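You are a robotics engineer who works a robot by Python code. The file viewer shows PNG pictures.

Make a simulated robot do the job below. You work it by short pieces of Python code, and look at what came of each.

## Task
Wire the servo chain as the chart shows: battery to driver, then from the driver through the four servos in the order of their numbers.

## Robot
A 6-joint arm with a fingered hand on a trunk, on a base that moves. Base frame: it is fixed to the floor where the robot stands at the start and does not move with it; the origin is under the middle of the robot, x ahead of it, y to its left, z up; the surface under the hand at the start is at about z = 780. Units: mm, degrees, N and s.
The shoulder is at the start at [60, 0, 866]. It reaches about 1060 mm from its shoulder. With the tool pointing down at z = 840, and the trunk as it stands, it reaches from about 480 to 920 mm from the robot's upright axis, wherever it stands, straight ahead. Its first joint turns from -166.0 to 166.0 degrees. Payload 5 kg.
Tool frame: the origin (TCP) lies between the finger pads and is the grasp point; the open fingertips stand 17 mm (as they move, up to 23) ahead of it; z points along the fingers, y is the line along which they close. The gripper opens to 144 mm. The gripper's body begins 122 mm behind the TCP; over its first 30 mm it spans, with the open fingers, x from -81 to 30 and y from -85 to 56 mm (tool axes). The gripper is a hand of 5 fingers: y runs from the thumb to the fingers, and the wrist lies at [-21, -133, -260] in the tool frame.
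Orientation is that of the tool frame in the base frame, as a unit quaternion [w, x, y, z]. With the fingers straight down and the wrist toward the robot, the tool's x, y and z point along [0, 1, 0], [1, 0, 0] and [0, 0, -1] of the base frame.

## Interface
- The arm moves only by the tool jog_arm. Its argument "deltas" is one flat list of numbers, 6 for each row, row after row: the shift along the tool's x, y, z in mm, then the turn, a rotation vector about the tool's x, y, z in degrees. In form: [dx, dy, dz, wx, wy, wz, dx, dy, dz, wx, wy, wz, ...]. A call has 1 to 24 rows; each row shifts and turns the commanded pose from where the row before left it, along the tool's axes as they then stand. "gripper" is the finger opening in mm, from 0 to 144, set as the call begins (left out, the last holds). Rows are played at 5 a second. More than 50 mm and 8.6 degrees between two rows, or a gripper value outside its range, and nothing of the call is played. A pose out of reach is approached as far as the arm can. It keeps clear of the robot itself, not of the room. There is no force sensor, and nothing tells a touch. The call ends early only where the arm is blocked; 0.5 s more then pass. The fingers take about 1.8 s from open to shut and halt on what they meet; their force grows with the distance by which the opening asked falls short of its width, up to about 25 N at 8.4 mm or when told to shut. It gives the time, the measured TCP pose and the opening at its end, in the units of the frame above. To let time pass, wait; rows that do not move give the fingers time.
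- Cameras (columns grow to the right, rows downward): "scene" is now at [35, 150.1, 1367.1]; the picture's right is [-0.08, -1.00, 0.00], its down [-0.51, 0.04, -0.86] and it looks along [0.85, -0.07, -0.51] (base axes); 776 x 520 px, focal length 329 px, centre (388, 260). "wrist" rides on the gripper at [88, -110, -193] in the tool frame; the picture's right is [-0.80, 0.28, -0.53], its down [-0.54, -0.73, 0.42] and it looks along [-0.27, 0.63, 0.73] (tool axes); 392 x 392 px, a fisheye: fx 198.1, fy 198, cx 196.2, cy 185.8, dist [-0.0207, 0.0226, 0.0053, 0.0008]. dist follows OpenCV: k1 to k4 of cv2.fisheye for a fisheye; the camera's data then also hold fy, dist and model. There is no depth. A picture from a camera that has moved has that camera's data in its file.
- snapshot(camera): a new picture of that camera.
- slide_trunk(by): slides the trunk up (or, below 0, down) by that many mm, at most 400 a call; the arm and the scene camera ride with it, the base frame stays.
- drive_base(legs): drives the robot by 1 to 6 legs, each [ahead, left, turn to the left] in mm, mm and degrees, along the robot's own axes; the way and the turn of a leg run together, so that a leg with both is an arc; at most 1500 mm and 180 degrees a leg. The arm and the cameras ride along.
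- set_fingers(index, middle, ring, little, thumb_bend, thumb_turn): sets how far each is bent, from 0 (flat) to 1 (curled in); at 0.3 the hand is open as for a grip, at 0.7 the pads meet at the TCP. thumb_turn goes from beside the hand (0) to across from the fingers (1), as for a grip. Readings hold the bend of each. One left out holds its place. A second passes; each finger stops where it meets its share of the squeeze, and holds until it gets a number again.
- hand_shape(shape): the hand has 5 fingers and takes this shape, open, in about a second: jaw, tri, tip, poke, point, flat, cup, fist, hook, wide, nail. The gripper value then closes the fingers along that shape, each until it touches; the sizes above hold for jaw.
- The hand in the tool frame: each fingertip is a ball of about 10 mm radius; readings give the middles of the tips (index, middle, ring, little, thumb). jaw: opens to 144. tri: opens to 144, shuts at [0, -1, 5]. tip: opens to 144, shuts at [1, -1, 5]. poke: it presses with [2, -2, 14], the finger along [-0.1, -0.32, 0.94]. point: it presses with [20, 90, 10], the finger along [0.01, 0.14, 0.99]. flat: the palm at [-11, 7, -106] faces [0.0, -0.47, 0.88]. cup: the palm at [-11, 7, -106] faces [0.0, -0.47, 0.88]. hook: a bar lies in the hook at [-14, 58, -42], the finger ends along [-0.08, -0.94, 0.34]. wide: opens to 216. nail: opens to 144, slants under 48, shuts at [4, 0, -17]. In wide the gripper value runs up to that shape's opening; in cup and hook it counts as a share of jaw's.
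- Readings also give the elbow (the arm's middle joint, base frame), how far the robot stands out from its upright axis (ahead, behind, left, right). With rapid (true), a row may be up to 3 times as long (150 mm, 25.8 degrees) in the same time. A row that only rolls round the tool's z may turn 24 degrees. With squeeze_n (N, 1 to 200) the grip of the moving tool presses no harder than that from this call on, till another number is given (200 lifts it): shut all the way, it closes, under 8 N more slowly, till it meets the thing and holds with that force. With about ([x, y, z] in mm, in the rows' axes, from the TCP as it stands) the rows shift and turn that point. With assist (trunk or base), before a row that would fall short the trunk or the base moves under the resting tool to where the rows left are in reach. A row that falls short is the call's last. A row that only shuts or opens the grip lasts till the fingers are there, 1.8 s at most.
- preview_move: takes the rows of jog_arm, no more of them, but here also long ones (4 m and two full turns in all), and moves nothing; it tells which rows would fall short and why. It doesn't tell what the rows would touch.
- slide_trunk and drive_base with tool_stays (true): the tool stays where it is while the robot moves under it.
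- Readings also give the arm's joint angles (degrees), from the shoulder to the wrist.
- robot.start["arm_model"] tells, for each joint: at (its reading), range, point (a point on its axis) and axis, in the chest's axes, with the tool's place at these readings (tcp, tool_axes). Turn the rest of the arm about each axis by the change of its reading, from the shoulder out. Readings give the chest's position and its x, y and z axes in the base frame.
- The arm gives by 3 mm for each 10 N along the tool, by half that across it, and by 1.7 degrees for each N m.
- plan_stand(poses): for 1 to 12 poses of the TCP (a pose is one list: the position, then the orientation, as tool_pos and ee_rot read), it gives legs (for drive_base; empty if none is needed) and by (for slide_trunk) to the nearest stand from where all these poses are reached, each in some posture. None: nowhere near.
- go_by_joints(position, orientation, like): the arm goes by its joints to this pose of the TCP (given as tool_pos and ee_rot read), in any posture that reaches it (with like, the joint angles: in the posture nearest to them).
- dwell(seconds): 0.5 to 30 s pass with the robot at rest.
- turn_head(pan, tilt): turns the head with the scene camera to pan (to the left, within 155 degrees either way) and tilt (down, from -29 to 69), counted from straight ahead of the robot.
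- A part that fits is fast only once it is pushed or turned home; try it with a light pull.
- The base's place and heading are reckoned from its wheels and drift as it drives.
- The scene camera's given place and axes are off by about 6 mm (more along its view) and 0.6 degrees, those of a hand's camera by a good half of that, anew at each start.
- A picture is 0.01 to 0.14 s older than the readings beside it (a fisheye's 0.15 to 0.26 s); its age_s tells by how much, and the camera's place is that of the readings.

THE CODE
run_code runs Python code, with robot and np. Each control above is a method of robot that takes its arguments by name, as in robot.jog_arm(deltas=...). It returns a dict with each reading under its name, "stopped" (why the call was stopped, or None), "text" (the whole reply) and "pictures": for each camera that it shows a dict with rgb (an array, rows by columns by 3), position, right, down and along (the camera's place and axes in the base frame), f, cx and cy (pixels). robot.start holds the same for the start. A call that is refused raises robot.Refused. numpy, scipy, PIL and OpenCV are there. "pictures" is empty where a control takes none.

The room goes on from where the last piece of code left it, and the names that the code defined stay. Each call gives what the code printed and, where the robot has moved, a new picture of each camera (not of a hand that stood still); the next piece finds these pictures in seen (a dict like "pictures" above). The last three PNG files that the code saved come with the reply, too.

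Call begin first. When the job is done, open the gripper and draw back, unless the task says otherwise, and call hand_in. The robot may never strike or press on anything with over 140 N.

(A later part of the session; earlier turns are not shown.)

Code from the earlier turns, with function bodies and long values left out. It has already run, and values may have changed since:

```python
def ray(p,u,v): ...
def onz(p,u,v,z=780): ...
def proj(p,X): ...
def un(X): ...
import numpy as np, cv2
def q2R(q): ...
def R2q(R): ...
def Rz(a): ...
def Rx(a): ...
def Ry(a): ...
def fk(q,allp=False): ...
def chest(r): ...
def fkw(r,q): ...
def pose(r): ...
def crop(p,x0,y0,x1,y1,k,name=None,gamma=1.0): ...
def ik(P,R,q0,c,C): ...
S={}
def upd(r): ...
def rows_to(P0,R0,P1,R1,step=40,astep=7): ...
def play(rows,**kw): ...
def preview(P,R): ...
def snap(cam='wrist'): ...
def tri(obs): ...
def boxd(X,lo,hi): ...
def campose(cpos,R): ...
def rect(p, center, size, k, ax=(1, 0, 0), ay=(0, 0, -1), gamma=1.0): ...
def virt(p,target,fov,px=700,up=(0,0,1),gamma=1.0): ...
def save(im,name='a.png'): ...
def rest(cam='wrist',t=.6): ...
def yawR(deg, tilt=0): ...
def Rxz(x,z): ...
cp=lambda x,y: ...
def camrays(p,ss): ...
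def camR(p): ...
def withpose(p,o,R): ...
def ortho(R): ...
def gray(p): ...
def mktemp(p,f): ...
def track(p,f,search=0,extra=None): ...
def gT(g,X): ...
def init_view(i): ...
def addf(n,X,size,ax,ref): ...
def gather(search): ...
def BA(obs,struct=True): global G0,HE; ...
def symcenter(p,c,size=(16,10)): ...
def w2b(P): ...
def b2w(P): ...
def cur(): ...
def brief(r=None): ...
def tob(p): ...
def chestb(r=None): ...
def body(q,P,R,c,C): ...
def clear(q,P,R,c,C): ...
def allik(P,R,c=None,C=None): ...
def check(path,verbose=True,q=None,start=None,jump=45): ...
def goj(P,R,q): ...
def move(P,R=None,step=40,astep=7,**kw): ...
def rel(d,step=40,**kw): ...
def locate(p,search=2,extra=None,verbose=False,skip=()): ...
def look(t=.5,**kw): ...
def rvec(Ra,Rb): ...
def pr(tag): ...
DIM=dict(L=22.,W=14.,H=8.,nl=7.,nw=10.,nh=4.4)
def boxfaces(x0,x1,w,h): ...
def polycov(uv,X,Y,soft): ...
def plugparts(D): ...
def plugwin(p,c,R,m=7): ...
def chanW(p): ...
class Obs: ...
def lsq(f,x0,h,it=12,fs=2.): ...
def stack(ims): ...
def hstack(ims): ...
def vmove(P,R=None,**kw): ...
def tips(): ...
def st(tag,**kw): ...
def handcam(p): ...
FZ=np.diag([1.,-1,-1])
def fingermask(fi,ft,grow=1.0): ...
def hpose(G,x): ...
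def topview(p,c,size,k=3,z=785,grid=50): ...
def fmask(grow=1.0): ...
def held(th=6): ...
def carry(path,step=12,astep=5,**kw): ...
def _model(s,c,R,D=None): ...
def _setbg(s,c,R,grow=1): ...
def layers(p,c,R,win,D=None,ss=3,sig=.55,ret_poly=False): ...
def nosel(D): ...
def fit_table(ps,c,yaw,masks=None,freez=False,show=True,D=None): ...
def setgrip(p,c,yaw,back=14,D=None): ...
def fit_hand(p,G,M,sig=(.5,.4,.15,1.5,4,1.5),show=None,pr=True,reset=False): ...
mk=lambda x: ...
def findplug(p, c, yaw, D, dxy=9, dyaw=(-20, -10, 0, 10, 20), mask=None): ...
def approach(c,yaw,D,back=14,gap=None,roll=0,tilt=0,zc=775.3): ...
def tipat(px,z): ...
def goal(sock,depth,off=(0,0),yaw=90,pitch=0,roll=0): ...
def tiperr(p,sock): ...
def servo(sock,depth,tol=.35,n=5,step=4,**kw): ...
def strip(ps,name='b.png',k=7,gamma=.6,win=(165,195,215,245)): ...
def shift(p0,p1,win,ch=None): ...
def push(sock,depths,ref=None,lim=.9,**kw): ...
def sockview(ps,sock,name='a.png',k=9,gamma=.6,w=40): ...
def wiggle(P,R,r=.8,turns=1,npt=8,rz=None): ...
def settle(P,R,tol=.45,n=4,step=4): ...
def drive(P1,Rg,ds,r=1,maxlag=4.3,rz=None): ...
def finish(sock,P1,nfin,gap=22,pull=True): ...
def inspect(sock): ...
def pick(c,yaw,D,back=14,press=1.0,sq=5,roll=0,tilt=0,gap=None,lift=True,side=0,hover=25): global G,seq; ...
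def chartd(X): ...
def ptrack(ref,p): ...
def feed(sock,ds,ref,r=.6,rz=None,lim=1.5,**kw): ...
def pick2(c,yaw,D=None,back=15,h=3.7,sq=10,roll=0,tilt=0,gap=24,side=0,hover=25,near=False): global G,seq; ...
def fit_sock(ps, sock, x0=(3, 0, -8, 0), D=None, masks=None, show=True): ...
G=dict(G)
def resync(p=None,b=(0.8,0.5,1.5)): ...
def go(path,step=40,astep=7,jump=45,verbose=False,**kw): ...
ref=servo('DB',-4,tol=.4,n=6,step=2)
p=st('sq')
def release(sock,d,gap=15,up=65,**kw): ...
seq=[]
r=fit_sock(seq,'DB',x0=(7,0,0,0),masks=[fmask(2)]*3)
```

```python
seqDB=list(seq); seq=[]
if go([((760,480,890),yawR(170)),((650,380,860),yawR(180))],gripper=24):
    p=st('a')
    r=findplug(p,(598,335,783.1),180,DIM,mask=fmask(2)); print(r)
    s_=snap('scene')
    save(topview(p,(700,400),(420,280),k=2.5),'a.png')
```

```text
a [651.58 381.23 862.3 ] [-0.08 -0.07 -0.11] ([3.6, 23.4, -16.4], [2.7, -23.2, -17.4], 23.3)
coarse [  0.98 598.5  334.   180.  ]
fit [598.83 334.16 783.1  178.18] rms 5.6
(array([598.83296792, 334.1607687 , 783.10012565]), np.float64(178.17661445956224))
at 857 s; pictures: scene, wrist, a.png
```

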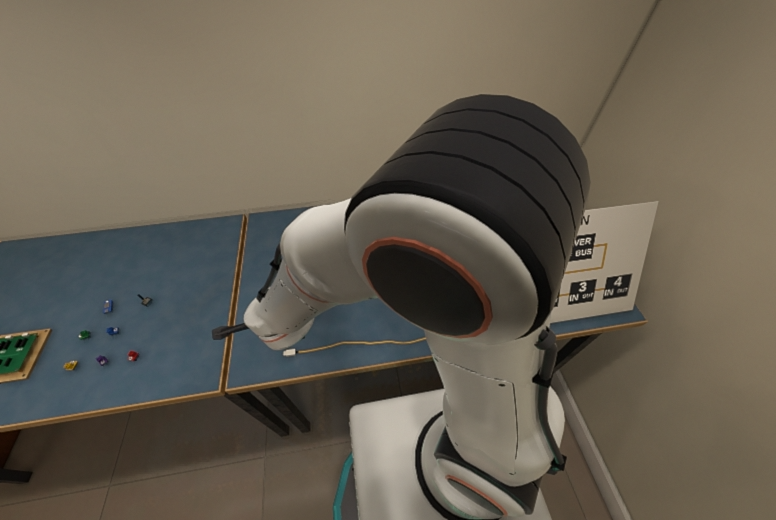

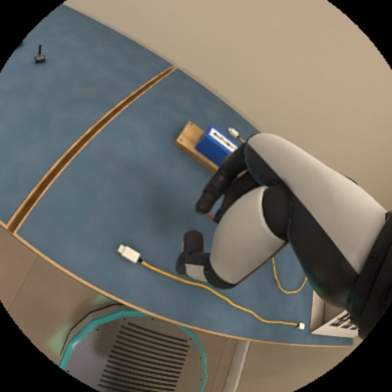

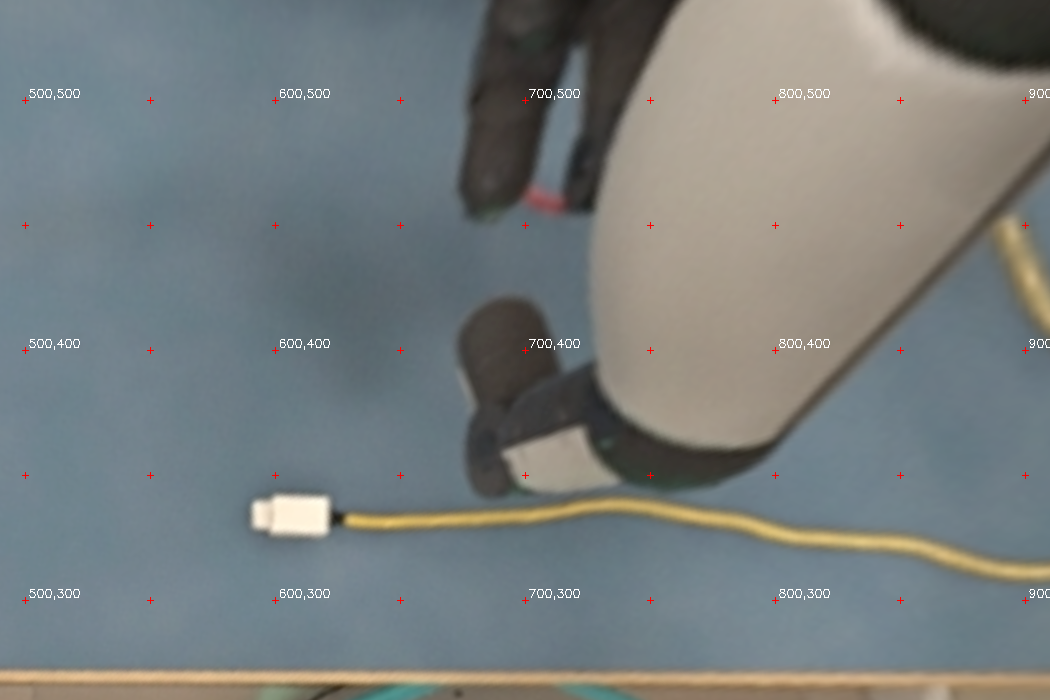

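```python
cB,yB=r
G['T']=np.array([27.5,-1.6,-4.0]); G['R']=FZ.copy()
for sock in ['2I','2O','4I','1O']:
  for d in [-12,-6]:
    Pg,Rg=goal(sock,d)
    for tilt in [0,-8]:
        for dz in [0,40]:
            print(sock,d,tilt,dz,end=' ')
            import io,contextlib
            f_=io.StringIO()
            with contextlib.redirect_stdout(f_):
                ok=check([((Pg[0],600,900),yawR(100)),(Pg+[0,0,dz],yawR(90,tilt))],True,start=(np.array([1000.,600,900]),yawR(100)),q=None,jump=400)
            print(f_.getvalue().strip().split('\n')[-1])
print(yawR(90,-8).round(2))
```

```text
2I -12 0 0   {'table': (60, 'knuckles'), 'board': (19, 'knuckles'), 'wall': (163, 'cam'), 'rwall': (235, 'knuckles'), 'chart': (2, 'wrist')} False
2I -12 0 40   {'table': (100, 'knuckles'), 'board': (49, 'knuckles'), 'wall': (163, 'cam'), 'rwall': (235, 'knuckles'), 'chart': (2, 'palm')} False
2I -12 -8 0   {'table': (63, 'knuckles'), 'board': (13, 'knuckles'), 'wall': (163, 'cam'), 'rwall': (235, 'knuckles'), 'chart': (15, 'palm')} True
2I -12 -8 40   {'table': (103, 'knuckles'), 'board': (47, 'knuckles'), 'wall': (163, 'cam'), 'rwall': (235, 'knuckles'), 'chart': (22, 'palm')} True
2I -6 0 0   {'table': (60, 'knuckles'), 'board': (14, 'knuckles'), 'wall': (163, 'cam'), 'rwall': (235, 'knuckles'), 'chart': (8, 'wrist')} True
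2I -6 0 40   {'table': (100, 'knuckles'), 'board': (46, 'knuckles'), 'wall': (163, 'cam'), 'rwall': (235, 'knuckles'), 'chart': (8, 'palm')} True
2I -6 -8 0   {'table': (63, 'knuckles'), 'board': (9, 'knuckles'), 'wall': (163, 'cam'), 'rwall': (235, 'knuckles'), 'chart': (20, 'palm')} True
2I -6 -8 40   {'table': (103, 'knuckles'), 'board': (44, 'knuckles'), 'wall': (163, 'cam'), 'rwall': (235, 'knuckles'), 'chart': (28, 'palm')} True
2O -12 0 0   {'table': (60, 'knuckles'), 'board': (19, 'knuckles'), 'wall': (163, 'cam'), 'rwall': (205, 'knuckles'), 'chart': (2, 'wrist')} False
2O -12 0 40   {'table': (100, 'knuckles'), 'board': (49, 'knuckles'), 'wall': (163, 'cam'), 'rwall': (205, 'knuckles'), 'chart': (2, 'palm')} False
2O -12 -8 0   {'table': (63, 'knuckles'), 'board': (13, 'knuckles'), 'wall': (163, 'cam'), 'rwall': (205, 'knuckles'), 'chart': (26, 'palm')} True
2O -12 -8 40   {'table': (103, 'knuckles'), 'board': (47, 'knuckles'), 'wall': (163, 'cam'), 'rwall': (205, 'knuckles'), 'chart': (24, 'palm')} True
2O -6 0 0   {'table': (60, 'knuckles'), 'board': (14, 'knuckles'), 'wall': (163, 'cam'), 'rwall': (205, 'knuckles'), 'chart': (8, 'wrist')} True
2O -6 0 40   {'table': (100, 'knuckles'), 'board': (46, 'knuckles'), 'wall': (163, 'cam'), 'rwall': (205, 'knuckles'), 'chart': (8, 'palm')} True
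2O -6 -8 0   {'table': (63, 'knuckles'), 'board': (9, 'knuckles'), 'wall': (163, 'cam'), 'rwall': (205, 'knuckles'), 'chart': (32, 'palm')} True
2O -6 -8 40   {'table': (103, 'knuckles'), 'board': (44, 'knuckles'), 'wall': (163, 'cam'), 'rwall': (205, 'knuckles'), 'chart': (30, 'palm')} True
4I -12 0 0   {'table': (60, 'knuckles'), 'board': (19, 'knuckles'), 'wall': (163, 'cam'), 'rwall': (330, 'knuckles'), 'chart': (-9, 'knuckles')} False
4I -12 0 40   {'table': (100, 'knuckles'), 'board': (49, 'knuckles'), 'wall': (163, 'cam'), 'rwall': (330, 'knuckles'), 'chart': (-1, 'knuckles')} False
4I -12 -8 0   {'table': (63, 'knuckles'), 'board': (13, 'knuckles'), 'wall': (163, 'cam'), 'rwall': (330, 'knuckles'), 'chart': (2, 'knuckles')} False
4I -12 -8 40   {'table': (103, 'knuckles'), 'board': (47, 'knuckles'), 'wall': (163, 'cam'), 'rwall': (330, 'knuckles'), 'chart': (10, 'knuckles')} True
4I -6 0 0   {'table': (60, 'knuckles'), 'board': (14, 'knuckles'), 'wall': (163, 'cam'), 'rwall': (330, 'knuckles'), 'chart': (-3, 'knuckles')} False
4I -6 0 40   {'table': (100, 'knuckles'), 'board': (46, 'knuckles'), 'wall': (163, 'cam'), 'rwall': (330, 'knuckles'), 'chart': (4, 'knuckles')} False
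4I -6 -8 0   {'table': (63, 'knuckles'), 'board': (9, 'knuckles'), 'wall': (163, 'cam'), 'rwall': (330, 'knuckles'), 'chart': (8, 'knuckles')} True
4I -6 -8 40   {'table': (103, 'knuckles'), 'board': (44, 'knuckles'), 'wall': (163, 'cam'), 'rwall': (330, 'knuckles'), 'chart': (16, 'knuckles')} True
1O -12 0 0   {'table': (59, 'knuckles'), 'board': (19, 'knuckles'), 'wall': (163, 'cam'), 'rwall': (395, 'knuckles'), 'chart': (11, 'knuckles')} True
1O -12 0 40   {'table': (99, 'knuckles'), 'board': (49, 'knuckles'), 'wall': (163, 'cam'), 'rwall': (395, 'knuckles'), 'chart': (17, 'knuckles')} True
1O -12 -8 0   {'table': (63, 'knuckles'), 'board': (13, 'knuckles'), 'wall': (163, 'cam'), 'rwall': (395, 'knuckles'), 'chart': (20, 'knuckles')} True
1O -12 -8 40   {'table': (103, 'knuckles'), 'board': (46, 'knuckles'), 'wall': (163, 'cam'), 'rwall': (395, 'knuckles'), 'chart': (26, 'knuckles')} True
1O -6 0 0   {'table': (59, 'knuckles'), 'board': (14, 'knuckles'), 'wall': (163, 'cam'), 'rwall': (395, 'knuckles'), 'chart': (15, 'knuckles')} True
1O -6 0 40   {'table': (99, 'knuckles'), 'board': (46, 'knuckles'), 'wall': (163, 'cam'), 'rwall': (395, 'knuckles'), 'chart': (21, 'knuckles')} True
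1O -6 -8 0   {'table': (63, 'knuckles'), 'board': (9, 'knuckles'), 'wall': (163, 'cam'), 'rwall': (395, 'knuckles'), 'chart': (24, 'knuckles')} True
1O -6 -8 40   {'table': (103, 'knuckles'), 'board': (44, 'knuckles'), 'wall': (163, 'cam'), 'rwall': (395, 'knuckles'), 'chart': (31, 'knuckles')} True
[[ 0.    1.   -0.  ]
 [ 0.99 -0.   -0.14]
 [-0.14  0.   -0.99]]
at 857 s; pictures: none, as the robot has not moved
```

```python
seq=[]
res=pick2(cB,yB,back=15,h=3.7,sq=10)
print(res); brief()
z0=G['c'][2]; px0=G['px'].copy(); print(z0,px0)
lift=[((640,350,900),yawR(178)),((700,370,1060),yawR(170)),((750,390,1200),yawR(150)),((770,410,1300),yawR(120)),((770,420,1300),yawR(90))]
print(check(lift))
strip(seq[-4:],'a.png')
```

```text
pre [621.36 334.11 786.82] [-0.05 -0.31  0.13] ([3.6, 23.4, -16.4], [2.7, -23.2, -17.4], 23.3)
fit [598.71 334.29 783.1  178.32] rms 4.8
down [-0.04  0.29 -0.14] 3
fit [598.74 334.49 783.1  178.12] rms 6.0
shut [619.32 334.97 779.13] [ 0.01 -0.22  0.04] ([4.5, 12.8, -15.9], [3.9, -16.8, -18.1], 7.4)
fit [597.88 334.23 783.1  179.82] rms 5.2
grip [21.4  -1.36 -4.05] yaw in hand -1.5
  hand [-0.02 -0.1   0.06 -3.    2.18 -0.66] tip [28.37 -1.15 -3.31] px [176.79 215.34] [182.   218.32] rms 4.3 con 130
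up [619.51 335.31 782.37] [ 0.04 -0.26 -0.11] ([3.9, 14.1, -15.4], [3.9, -16.8, -18.1], 7.1)
  hand [-0.06  0.23  0.06 -6.17  1.74 -1.15] tip [28.33 -1.29 -3.49] px [176.86 215.41] [182.02 218.45] rms 5.5 con 133
up [619.43 335.54 796.15] [-0.02 -0.25 -0.02] ([3.9, 14.1, -15.4], [3.9, -16.8, -18.1], 7.1)
  hand [ 0.15  0.41  0.02 -3.73  1.34 -1.35] tip [28.53 -1.41 -3.6 ] px [176.71 215.37] [181.86 218.44] rms 4.8 con 127
True
t 867.4 P [618.5 335.1 795.8] q [-59.3, 22.3, 0.0, 137.5, -98.7, 37.1, 135.3] gap 7.1 stop None
-4.051686839598343 [176.71368239 215.3724624 ]
  [640. 350. 900.] q [-55.   4. 139. -77.  39. 104.] err 0.0 jump 16
  [ 700.  370. 1060.] q [-48. -17. 133. -58.  59.  66.] err 0.0 jump 11
  [ 750.  390. 1200.] q [-44. -19. 115. -64.  91.  54.] err 0.0 jump 11
  [ 770.  410. 1300.] q [-42.  -6.  89. -84. 129.  49.] err 0.0 jump 14
  [ 770.  420. 1300.] q [ -38.    6.   76. -107.  164.   44.] err 3.5 jump 13
  {'table': (95, 'knuckles'), 'board': (153, 'knuckles'), 'wall': (323, 'cam'), 'rwall': (484, 'upper'), 'chart': (329, 'knuckles')} False
False
at 867 s; pictures: scene, wrist, a.png
```

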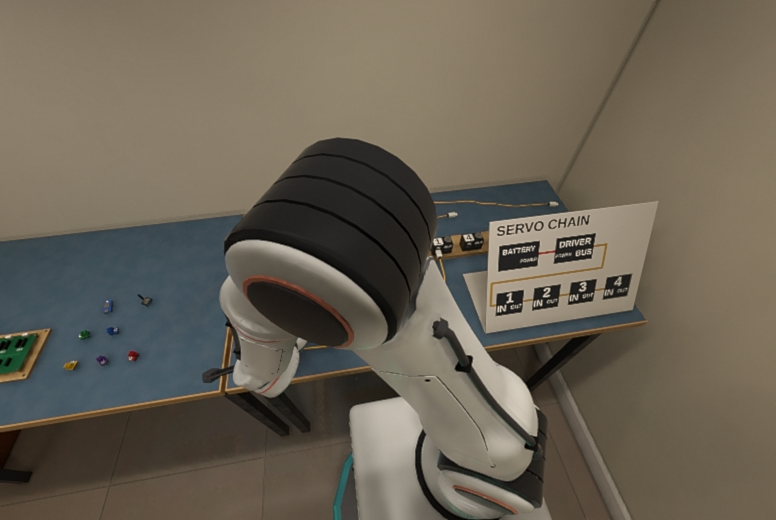

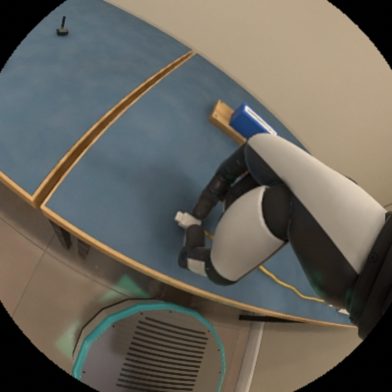

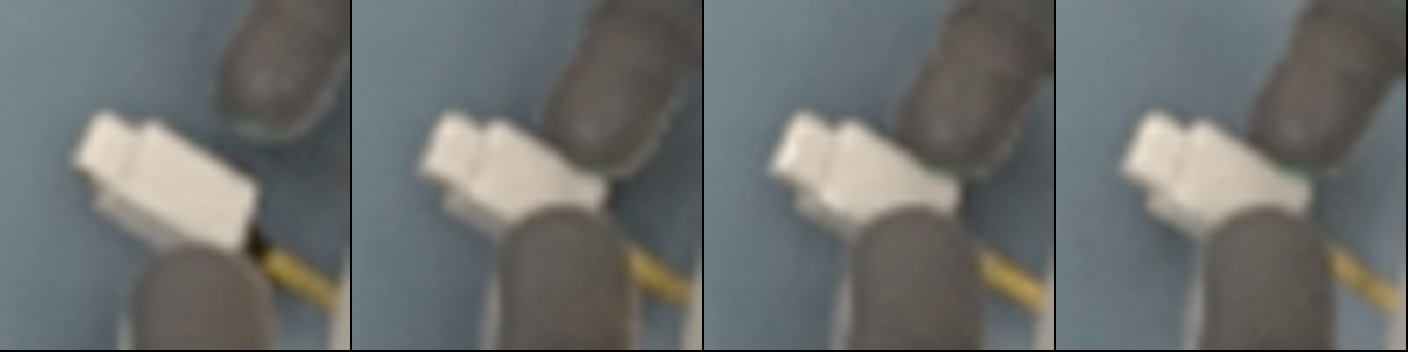

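```python
lift=[((620,340,900),yawR(178)),((600,345,1050),yawR(178)),((600,350,1160),yawR(175))]
turn=[((640,415,1165),yawR(140)),((740,420,1160),yawR(115)),((850,410,1100),yawR(100))]
print(check(lift+turn))
if carry(lift,step=20):
    s_=snap('scene'); p=look(); 
    save(topview(s_,(850,420),(800,360),k=1.5),'a.png')
    print(tips())
```

```text
[620. 340. 900.] q [-58.   6. 137. -76.  41. 105.] err 0.0 jump 15
  [ 600.  345. 1050.] q [-59.  -8. 126. -59.  59.  71.] err 0.0 jump 13
  [ 600.  350. 1160.] q [-59. -11. 114. -59.  77.  56.] err 0.0 jump 9
  [ 640.  415. 1165.] q [-53.   1. 100. -68. 100.  69.] err 0.0 jump 6
  [ 740.  420. 1160.] q [-44.  -1. 103. -71. 111.  76.] err 0.0 jump 4
  [ 850.  410. 1100.] q [-32.  -5. 116. -66. 103.  88.] err 0.0 jump 5
  {'table': (95, 'knuckles'), 'board': (158, 'knuckles'), 'wall': (353, 'cam'), 'rwall': (516, 'upper'), 'chart': (213, 'knuckles')} True
True
([4.4, 13.1, -14.9], [3.9, -16.4, -19.0], 5.9)
at 874 s; pictures: scene, wrist, a.png
```

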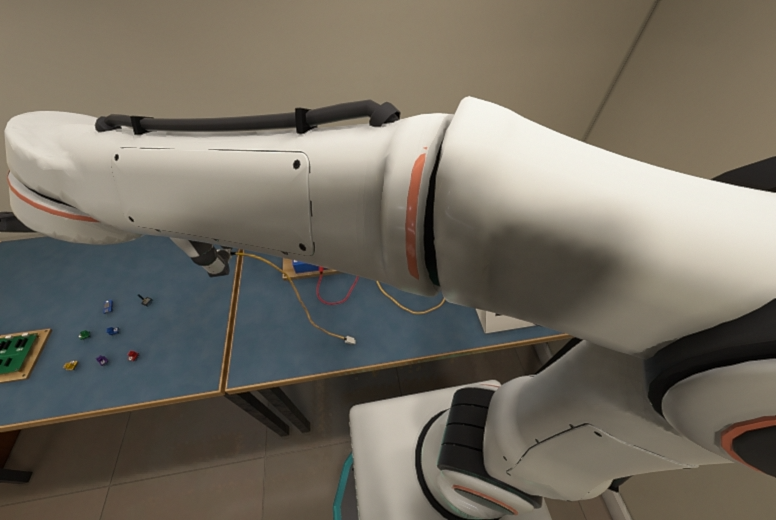

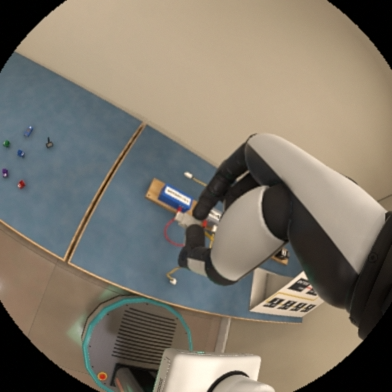

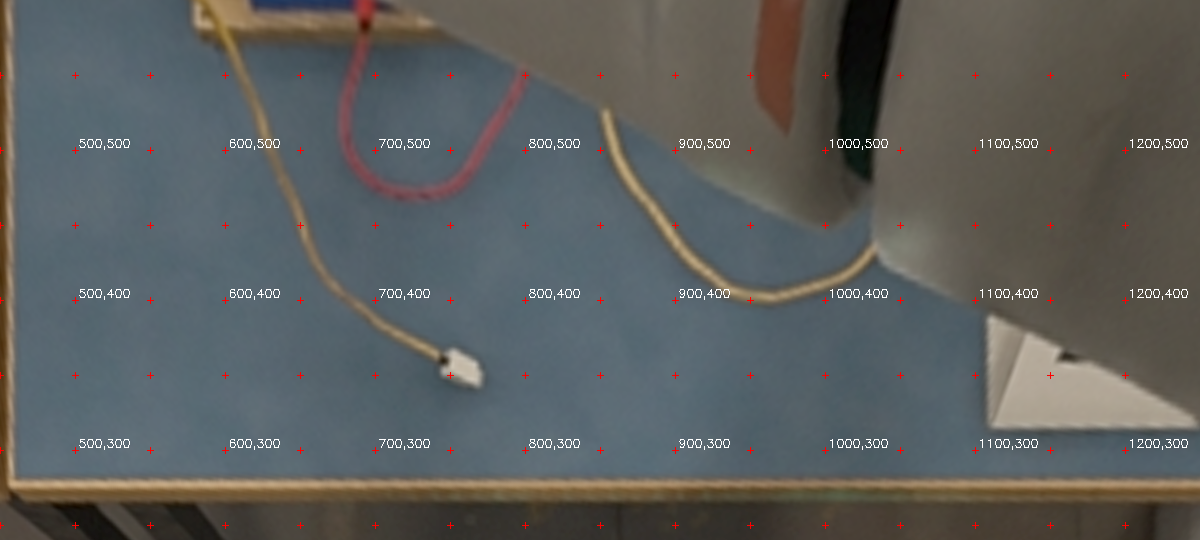

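```python
turn=[((660,450,1165),yawR(140)),((750,485,1165),yawR(115)),((845,450,1160),yawR(100)),((885,400,1110),yawR(100))]
if carry(turn,step=15):
    s_=snap('scene'); p=look(); 
    save(topview(p,(850,420),(600,360),k=2),'a.png')
    print(tips()); fit_hand(p,G,G['M'])
```

```text
([4.4, 13.1, -14.9], [3.9, -16.4, -19.0], 5.9)
  hand [ 0.49  0.37  0.11 -2.53 -1.46 -0.69] tip [28.87 -1.66 -4.75] px [176.85 215.09] [181.91 218.2 ] rms 8.2 con 20
at 883 s; pictures: scene, wrist, a.png
```

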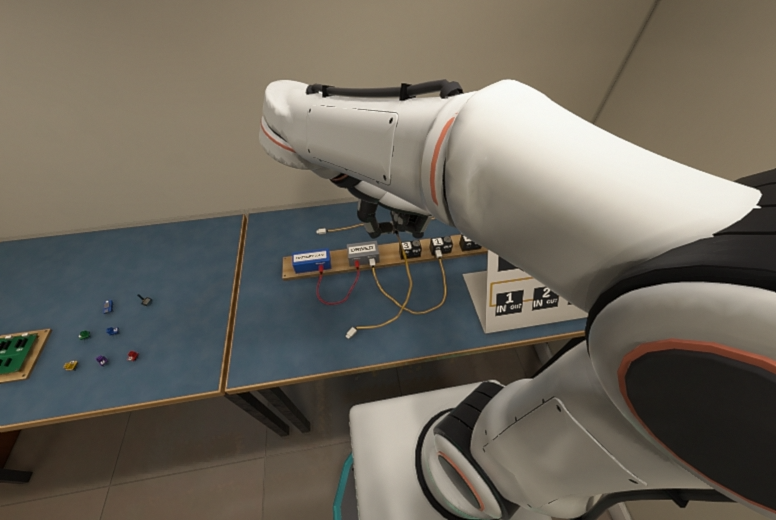

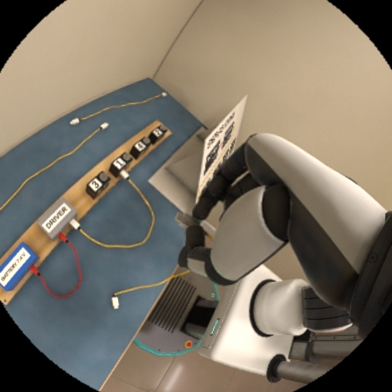

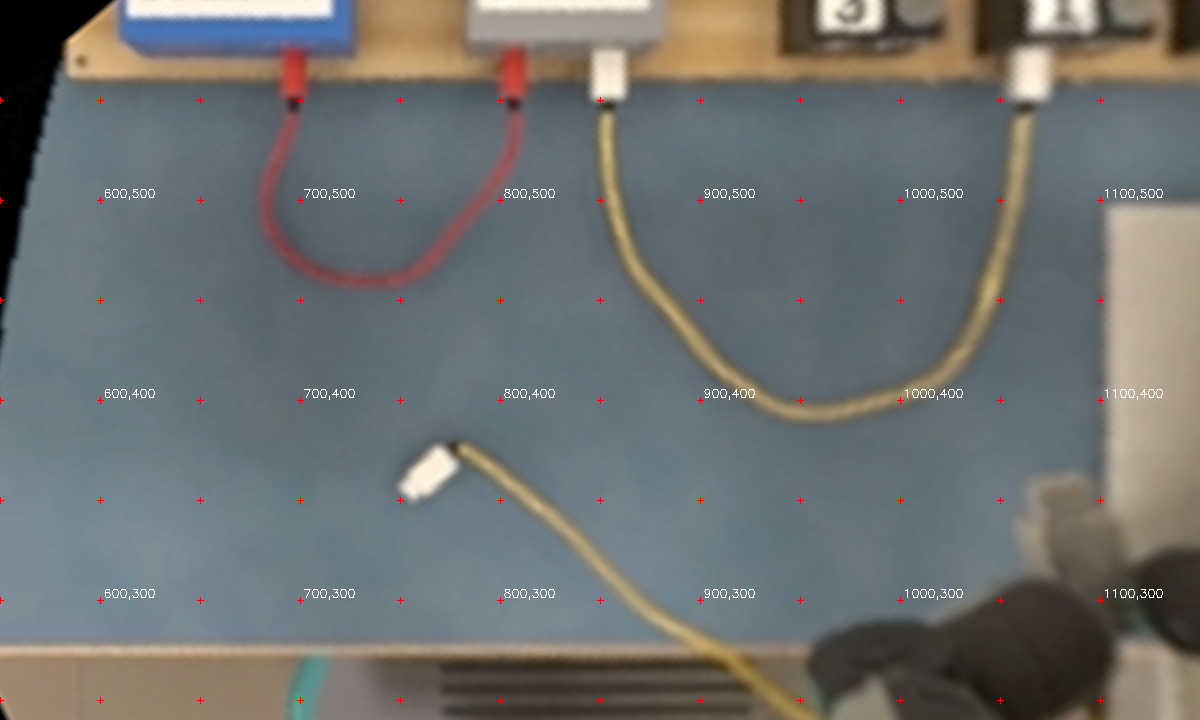

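```python
path=[((960,410,1020),yawR(98)),((990,500,950),yawR(100)),((1020,585,905),yawR(100)),((1237,590,895),yawR(95))]
print(check(path))
seq=[]
if carry(path,step=14):
    p=st('over'); S['bias']=p['Pv']-S['cmd'][0]; fit_hand(p,G,G['M'])
    s_=snap('scene')
    save(stack([topview(s_,(1000,440),(600,300),k=2),topview(p,(1000,440),(600,300),k=2)]),'a.png')
```

```text
[ 960.  410. 1020.] q [-17.  -7. 130. -63.  82.  94.] err 0.0 jump 10
  [990. 500. 950.] q [ -9.  11. 121. -64.  68. 100.] err 0.0 jump 9
  [1020.  585.  905.] q [ -5.  26. 107. -65.  64.  99.] err 0.0 jump 8
  [1237.  590.  895.] q [ 18.  32.  99. -65.  53.  89.] err 0.0 jump 5
  {'table': (143, 'knuckles'), 'board': (77, 'knuckles'), 'wall': (162, 'cam'), 'rwall': (238, 'knuckles'), 'chart': (35, 'knuckles')} True
True
over [1235.79  590.38  893.58] [ 0.   -0.07 -0.04] ([4.4, 13.1, -14.9], [4.1, -16.5, -18.5], 5.9)
  hand [ 1.56  0.21 -0.04 -0.69 -3.82 -0.55] tip [29.9  -1.58 -5.51] px [176.43 214.36] [181.38 217.54] rms 10.9 con 22
at 895 s; pictures: scene, wrist, a.png
```

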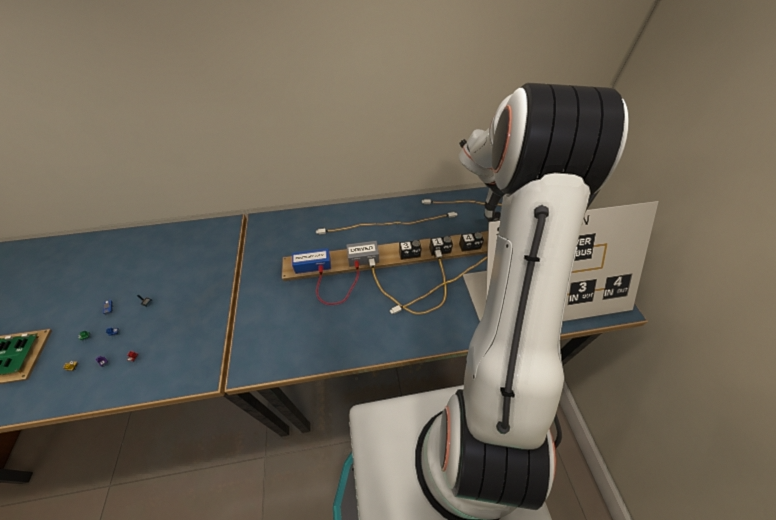

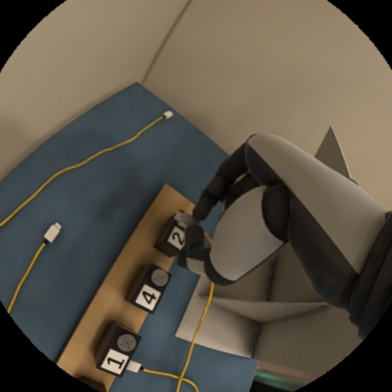

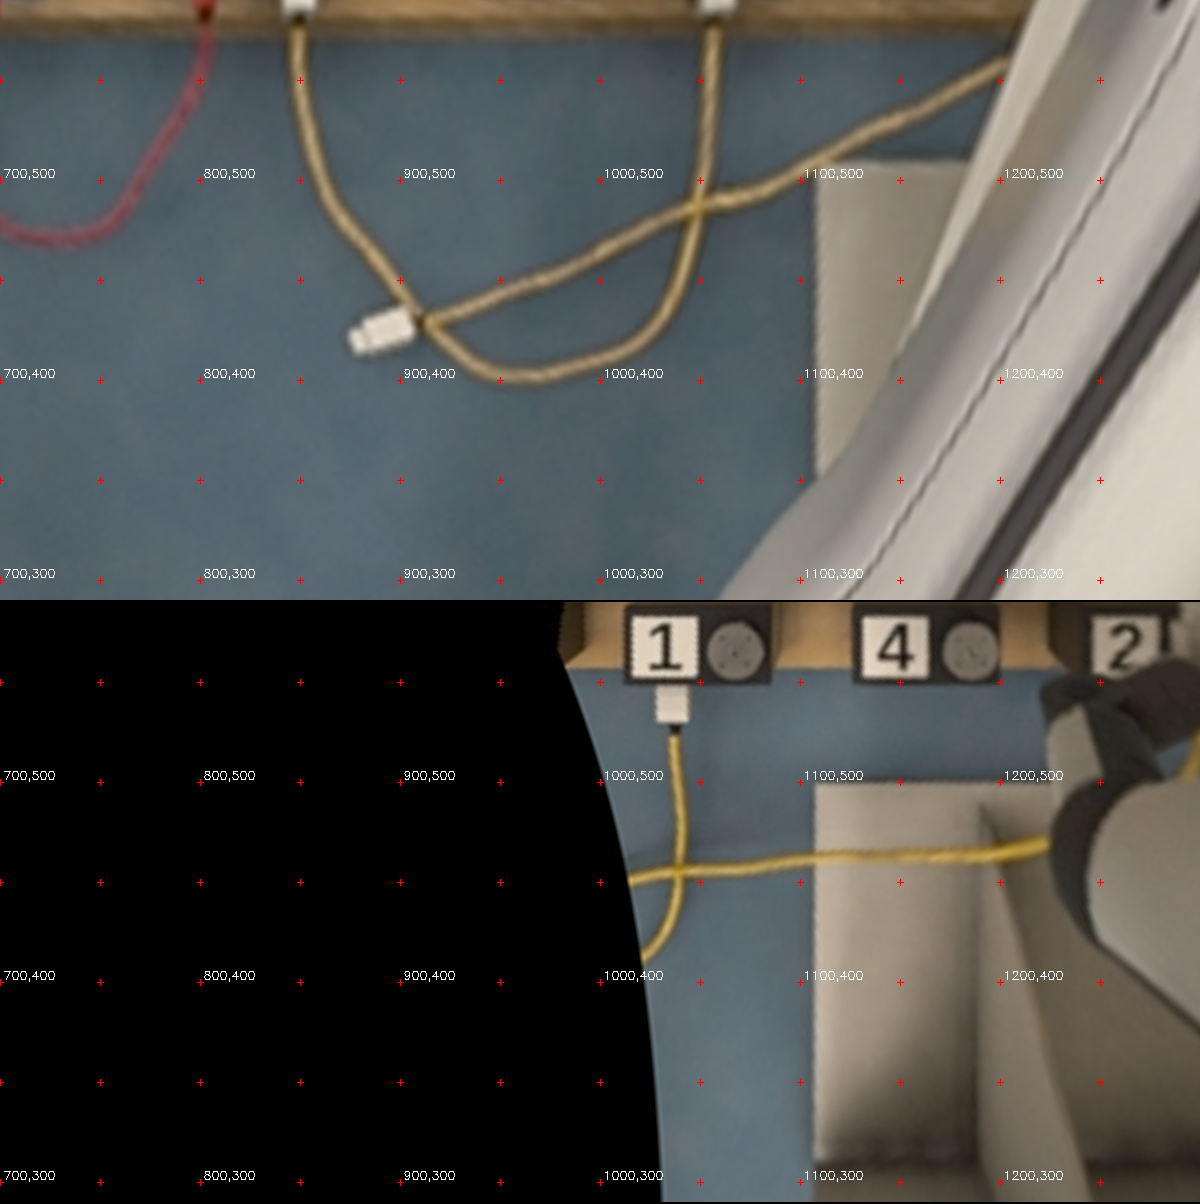

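```python
G['T']=tipat(np.array([176.7,215.3]),-4.05); G['R']=Rz(1)@FZ; print(G['T'])
Pg,Rg=goal('2I',-8)
print(Pg, Rg.round(3))
path=[((Pg[0],548,870),Rg),((Pg[0],Pg[1]+1,845),Rg),(Pg,Rg)]
print(check([(np.array(P)-S['bias'],R) for P,R in path]))
if carry(path[:2],step=8):
    p=st('mid'); S['bias']=p['Pv']-S['cmd'][0]; fit_hand(p,G,G['M'])
    if carry(path[2:],step=6):
        p=st('front'); S['bias']=p['Pv']-S['cmd'][0]; fit_hand(p,G,G['M'])
strip(seq[-3:],'a.png')
```

```text
[28.72128417 -1.59568386 -4.05      ]
[1238.09669635  531.31093875  812.1       ] [[-0.017  1.     0.   ]
 [ 1.     0.017  0.   ]
 [ 0.     0.    -1.   ]]
  [1236.  548.  868.] q [ 19.  31. 106. -68.  52.  98.] err 0.0 jump 9
  [1236.  533.  843.] q [ 19.  32. 109. -71.  49. 104.] err 0.0 jump 6
  [1236.  532.  811.] q [ 19.  36. 109. -74.  46. 109.] err 0.0 jump 5
  {'table': (58, 'knuckles'), 'board': (15, 'knuckles'), 'wall': (196, 'cam'), 'rwall': (241, 'knuckles'), 'chart': (3, 'wrist')} False
False
  {'table': (91, 'knuckles'), 'board': (40, 'knuckles'), 'wall': (196, 'cam'), 'rwall': (241, 'knuckles'), 'chart': (4, 'wrist')} False
refused
at 895 s; pictures: a.png
```

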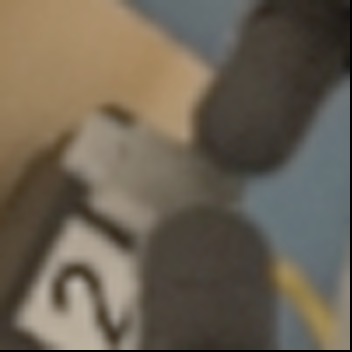

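```python
G['R']=FZ.copy()
Pg,Rg=goal('2I',-5.5)
path=[((Pg[0],548,870),Rg),((Pg[0],Pg[1]+1,850),Rg),(Pg,Rg)]
print(check([(np.array(P)-S['bias'],R) for P,R in path]))
if carry(path[:2],step=8):
    p=st('mid'); S['bias']=p['Pv']-S['cmd'][0]; fit_hand(p,G,G['M'])
    if carry(path[2:],step=5):
        p=st('front'); S['bias']=p['Pv']-S['cmd'][0]; fit_hand(p,G,G['M'])
strip(seq[-3:],'a.png')
```

```text
[1236.  548.  868.] q [ 18.  31. 105. -68.  53.  98.] err 0.0 jump 9
  [1236.  535.  848.] q [ 19.  32. 108. -70.  50. 103.] err 0.0 jump 4
  [1236.  534.  811.] q [ 19.  36. 108. -73.  47. 109.] err 0.0 jump 6
  {'table': (58, 'knuckles'), 'board': (14, 'knuckles'), 'wall': (194, 'cam'), 'rwall': (242, 'knuckles'), 'chart': (7, 'palm')} True
True
mid [1236.66  534.1   850.3 ] [-0.33  0.09  0.29] ([4.4, 13.1, -14.9], [3.2, -15.7, -18.3], 5.9)
  hand [ 0.72  0.64 -0.06  2.78  1.96  1.8 ] tip [29.09 -2.7  -3.28] px [175.79 216.14] [181.06 219.02] rms 3.9 con 35
front [1239.17  533.56  811.95] [-0.47  0.14  0.33] ([4.4, 13.1, -14.9], [3.2, -15.7, -18.3], 5.9)
  hand [ 3.1   0.87  0.   -0.81 -3.78  4.86] tip [31.33 -4.09 -5.48] px [174.57 215.53] [179.72 218.36] rms 6.0 con 26
at 901 s; pictures: scene, wrist, a.png
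```

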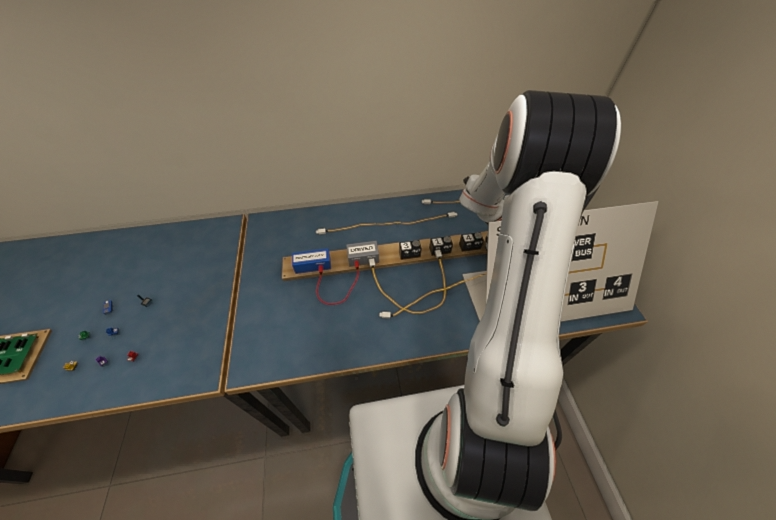

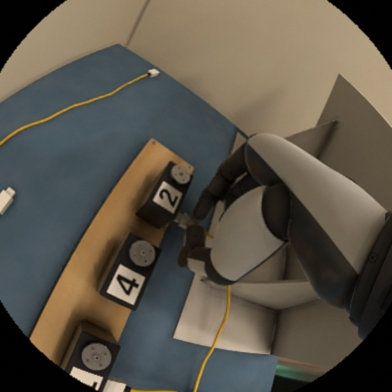

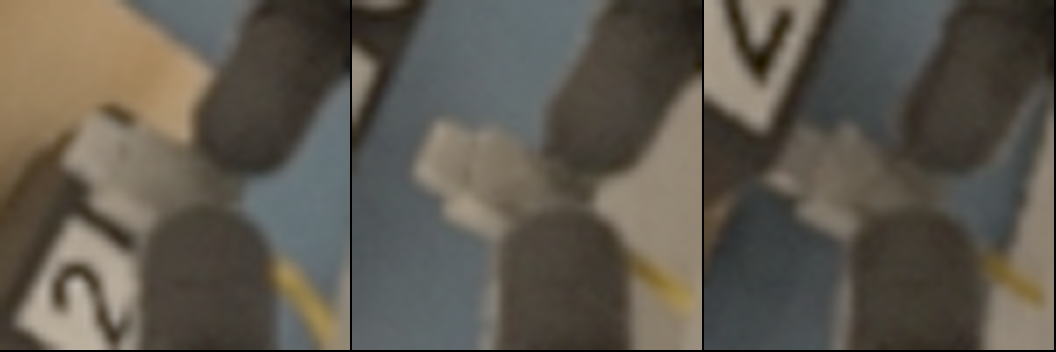

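```python
G['T']=tipat(np.array([175.9,216.05]),-4.05); G['R']=Rz(-2)@FZ; print(G['T'])
seq=[]
ref=servo('2I',-4,tol=.4,n=6,step=2)
r=feed('2I',[-2,-1,0,1,2,3],ref,r=0,lim=1.0)
print(r)
strip(seq[-5:],'a.png')
sockview(seq[-5:],'2I','b.png')
```

```text
[29.23950187 -2.9638892  -4.05      ]
depth -4 tip [-0.05 -3.96  0.51] rot [-0.42  0.12  0.33] tries 5 nf 2 ([4.4, 13.1, -14.9], [3.2, -15.7, -18.3], 5.9)
 d -2 tip [-0.73 -1.78  0.7 ] tail px [ 0.24 -0.02] index [ 0.53 -0.45] gap 5.9
 d -1 tip [-0.39 -0.82 -0.42] tail px [ 0.01 -0.05] index [ 0.53 -0.2 ] gap 5.9
 d 0 tip [-0.18  0.25 -0.44] tail px [0.3  0.01] index [ 0.74 -0.5 ] gap 5.9
 d 1 tip [ 0.06  1.08 -0.49] tail px [0.28 0.07] index [ 0.68 -0.45] gap 5.9
 d 2 tip [0.42 1.66 0.19] tail px [0.33 0.11] index [ 0.52 -0.12] gap 5.9
 d 3 tip [0.13 2.21 0.68] tail px [0.92 0.2 ] index [0.23 0.1 ] gap 5.8
True
at 913 s; pictures: scene, wrist, a.png, b.png
```

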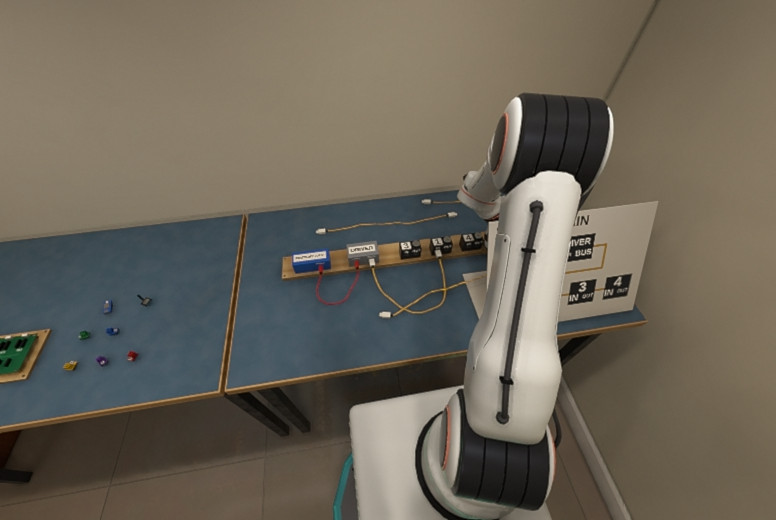

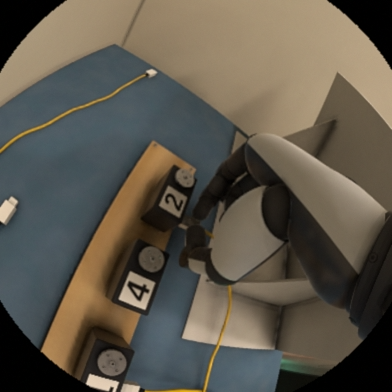

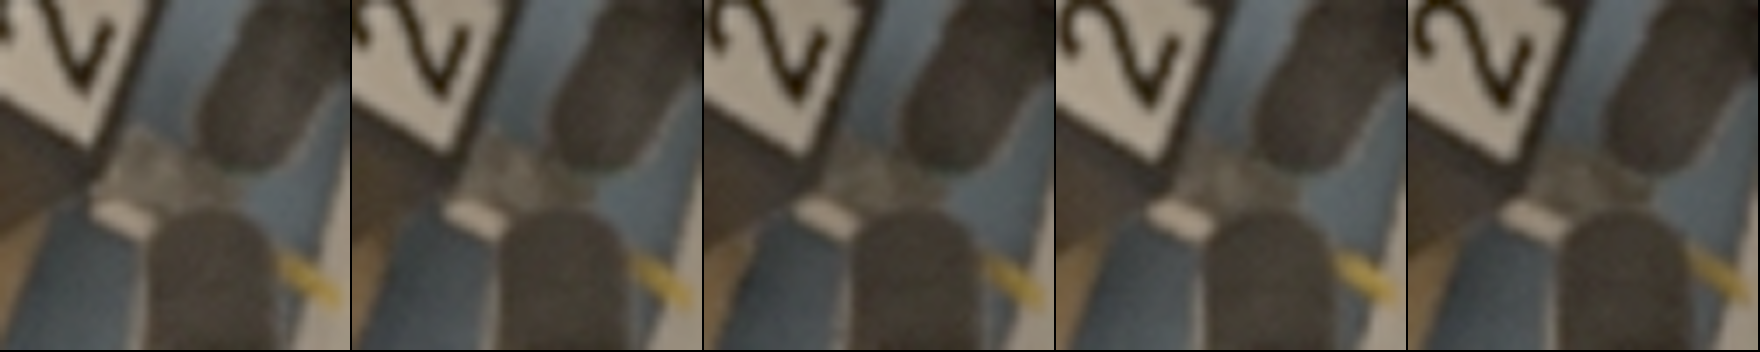

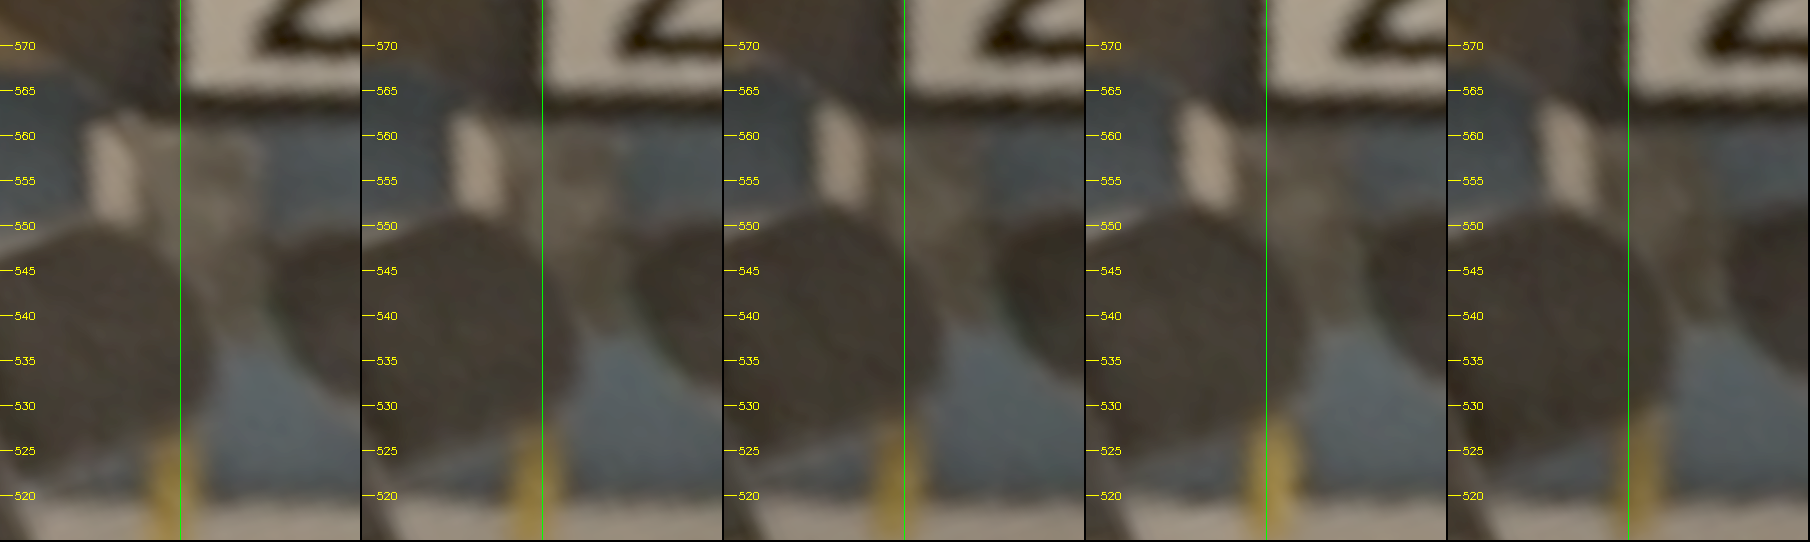

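```python
play([[0]*6],gripper=0,squeeze_n=25)
p=st('sq'); print(tiperr(p,'2I'))
r=feed('2I',[3.5,4.5,5.5,6.3,7.1],ref,r=.8,rz=.5,lim=1.8,lag=4.0)
print(r)
sockview(seq[-6:],'2I','b.png',k=7)
```

```text
sq [1238.3   540.57  813.02] [-0.27  0.12 -0.04] ([12.0, 10.9, -15.7], [1.1, -15.0, -17.8], 3.1)
[0.3866891  1.9108398  0.78646585]
 d 3.5 tip [-0.01  2.9   0.68] tail px [ 1.34 -1.05] index [ 4.42 -1.64] gap 2.5
 d 4.5 tip [0.48 3.54 0.34] tail px [2.31 0.18] index [ 5.11 -2.3 ] gap 2.4
blocked
False
at 921 s; pictures: scene, wrist, b.png
```

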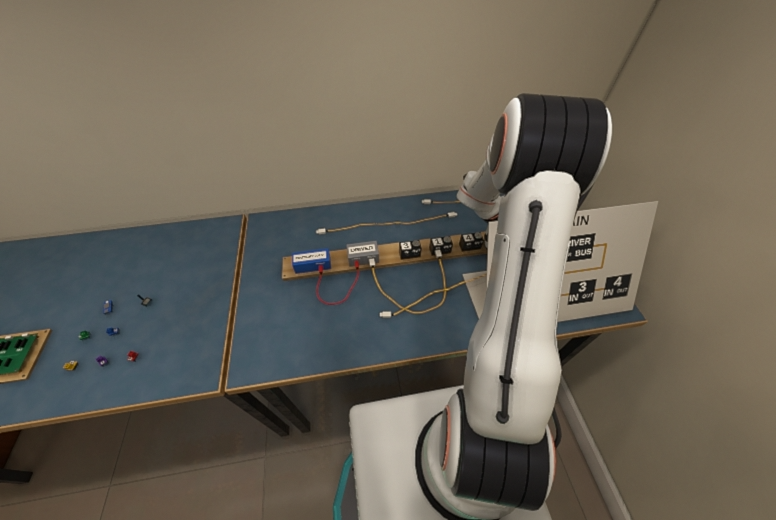

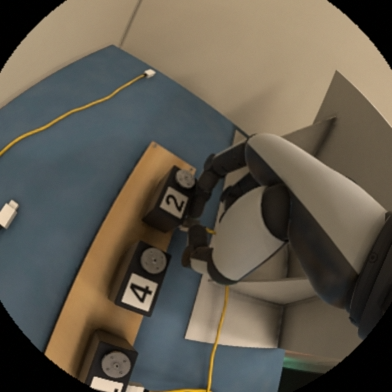

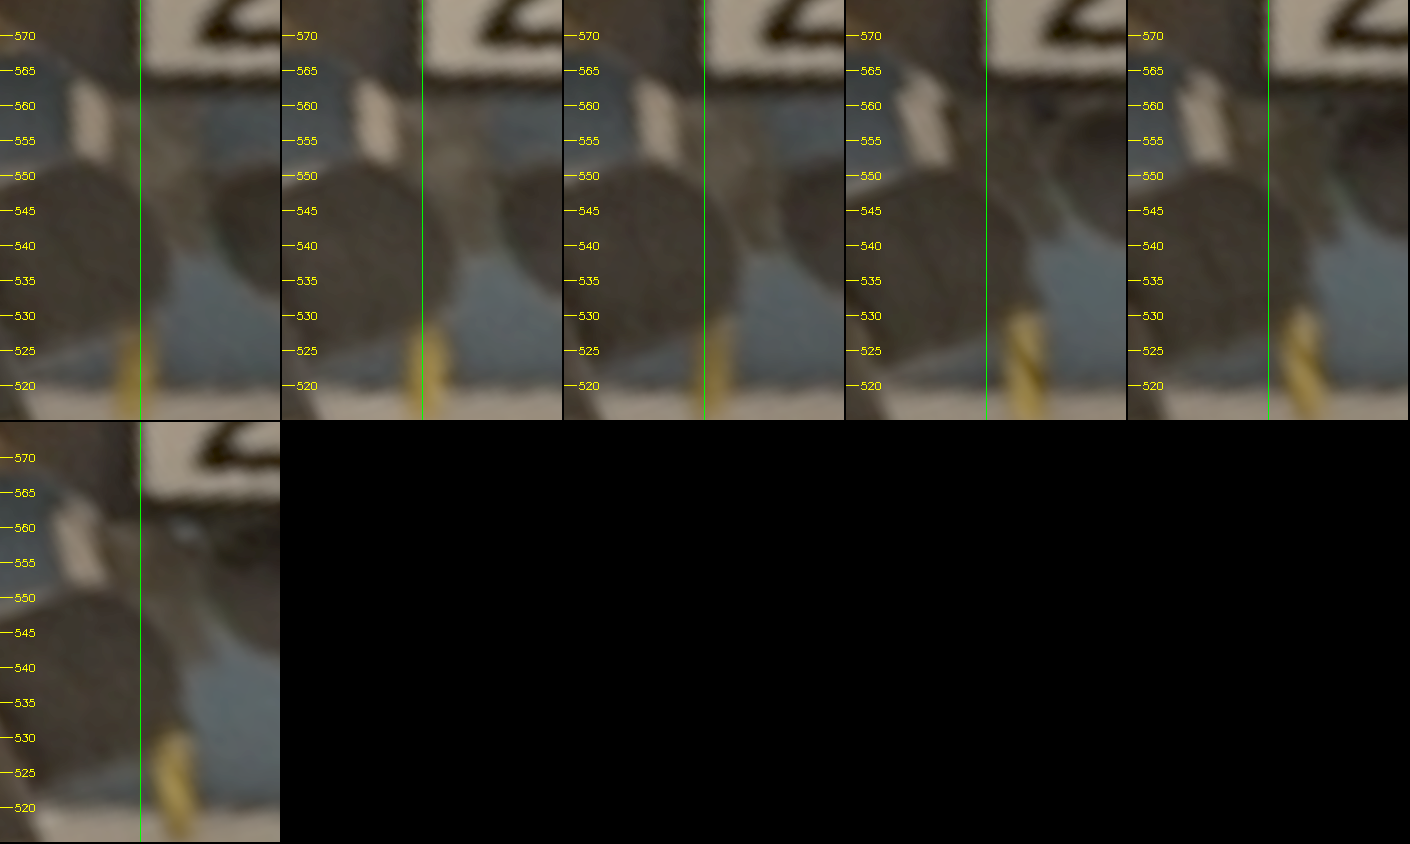

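```python
seq=[]
vmove(*goal('2I',2.5),step=1)
play([[0]*6],gripper=0,squeeze_n=10)
p=st('sq10'); print(tiperr(p,'2I'))
strip(seq[-1:],'a.png',k=12)
sockview(seq[-1:],'2I','b.png',k=9)
```

```text
sq10 [1237.66  542.19  812.79] [-0.3   0.1  -0.03] ([5.3, 9.4, -17.1], [-2.0, -17.8, -16.1], 2.8)
[-0.25289679  3.5382567   0.54332718]
at 923 s; pictures: scene, wrist, a.png, b.png
```

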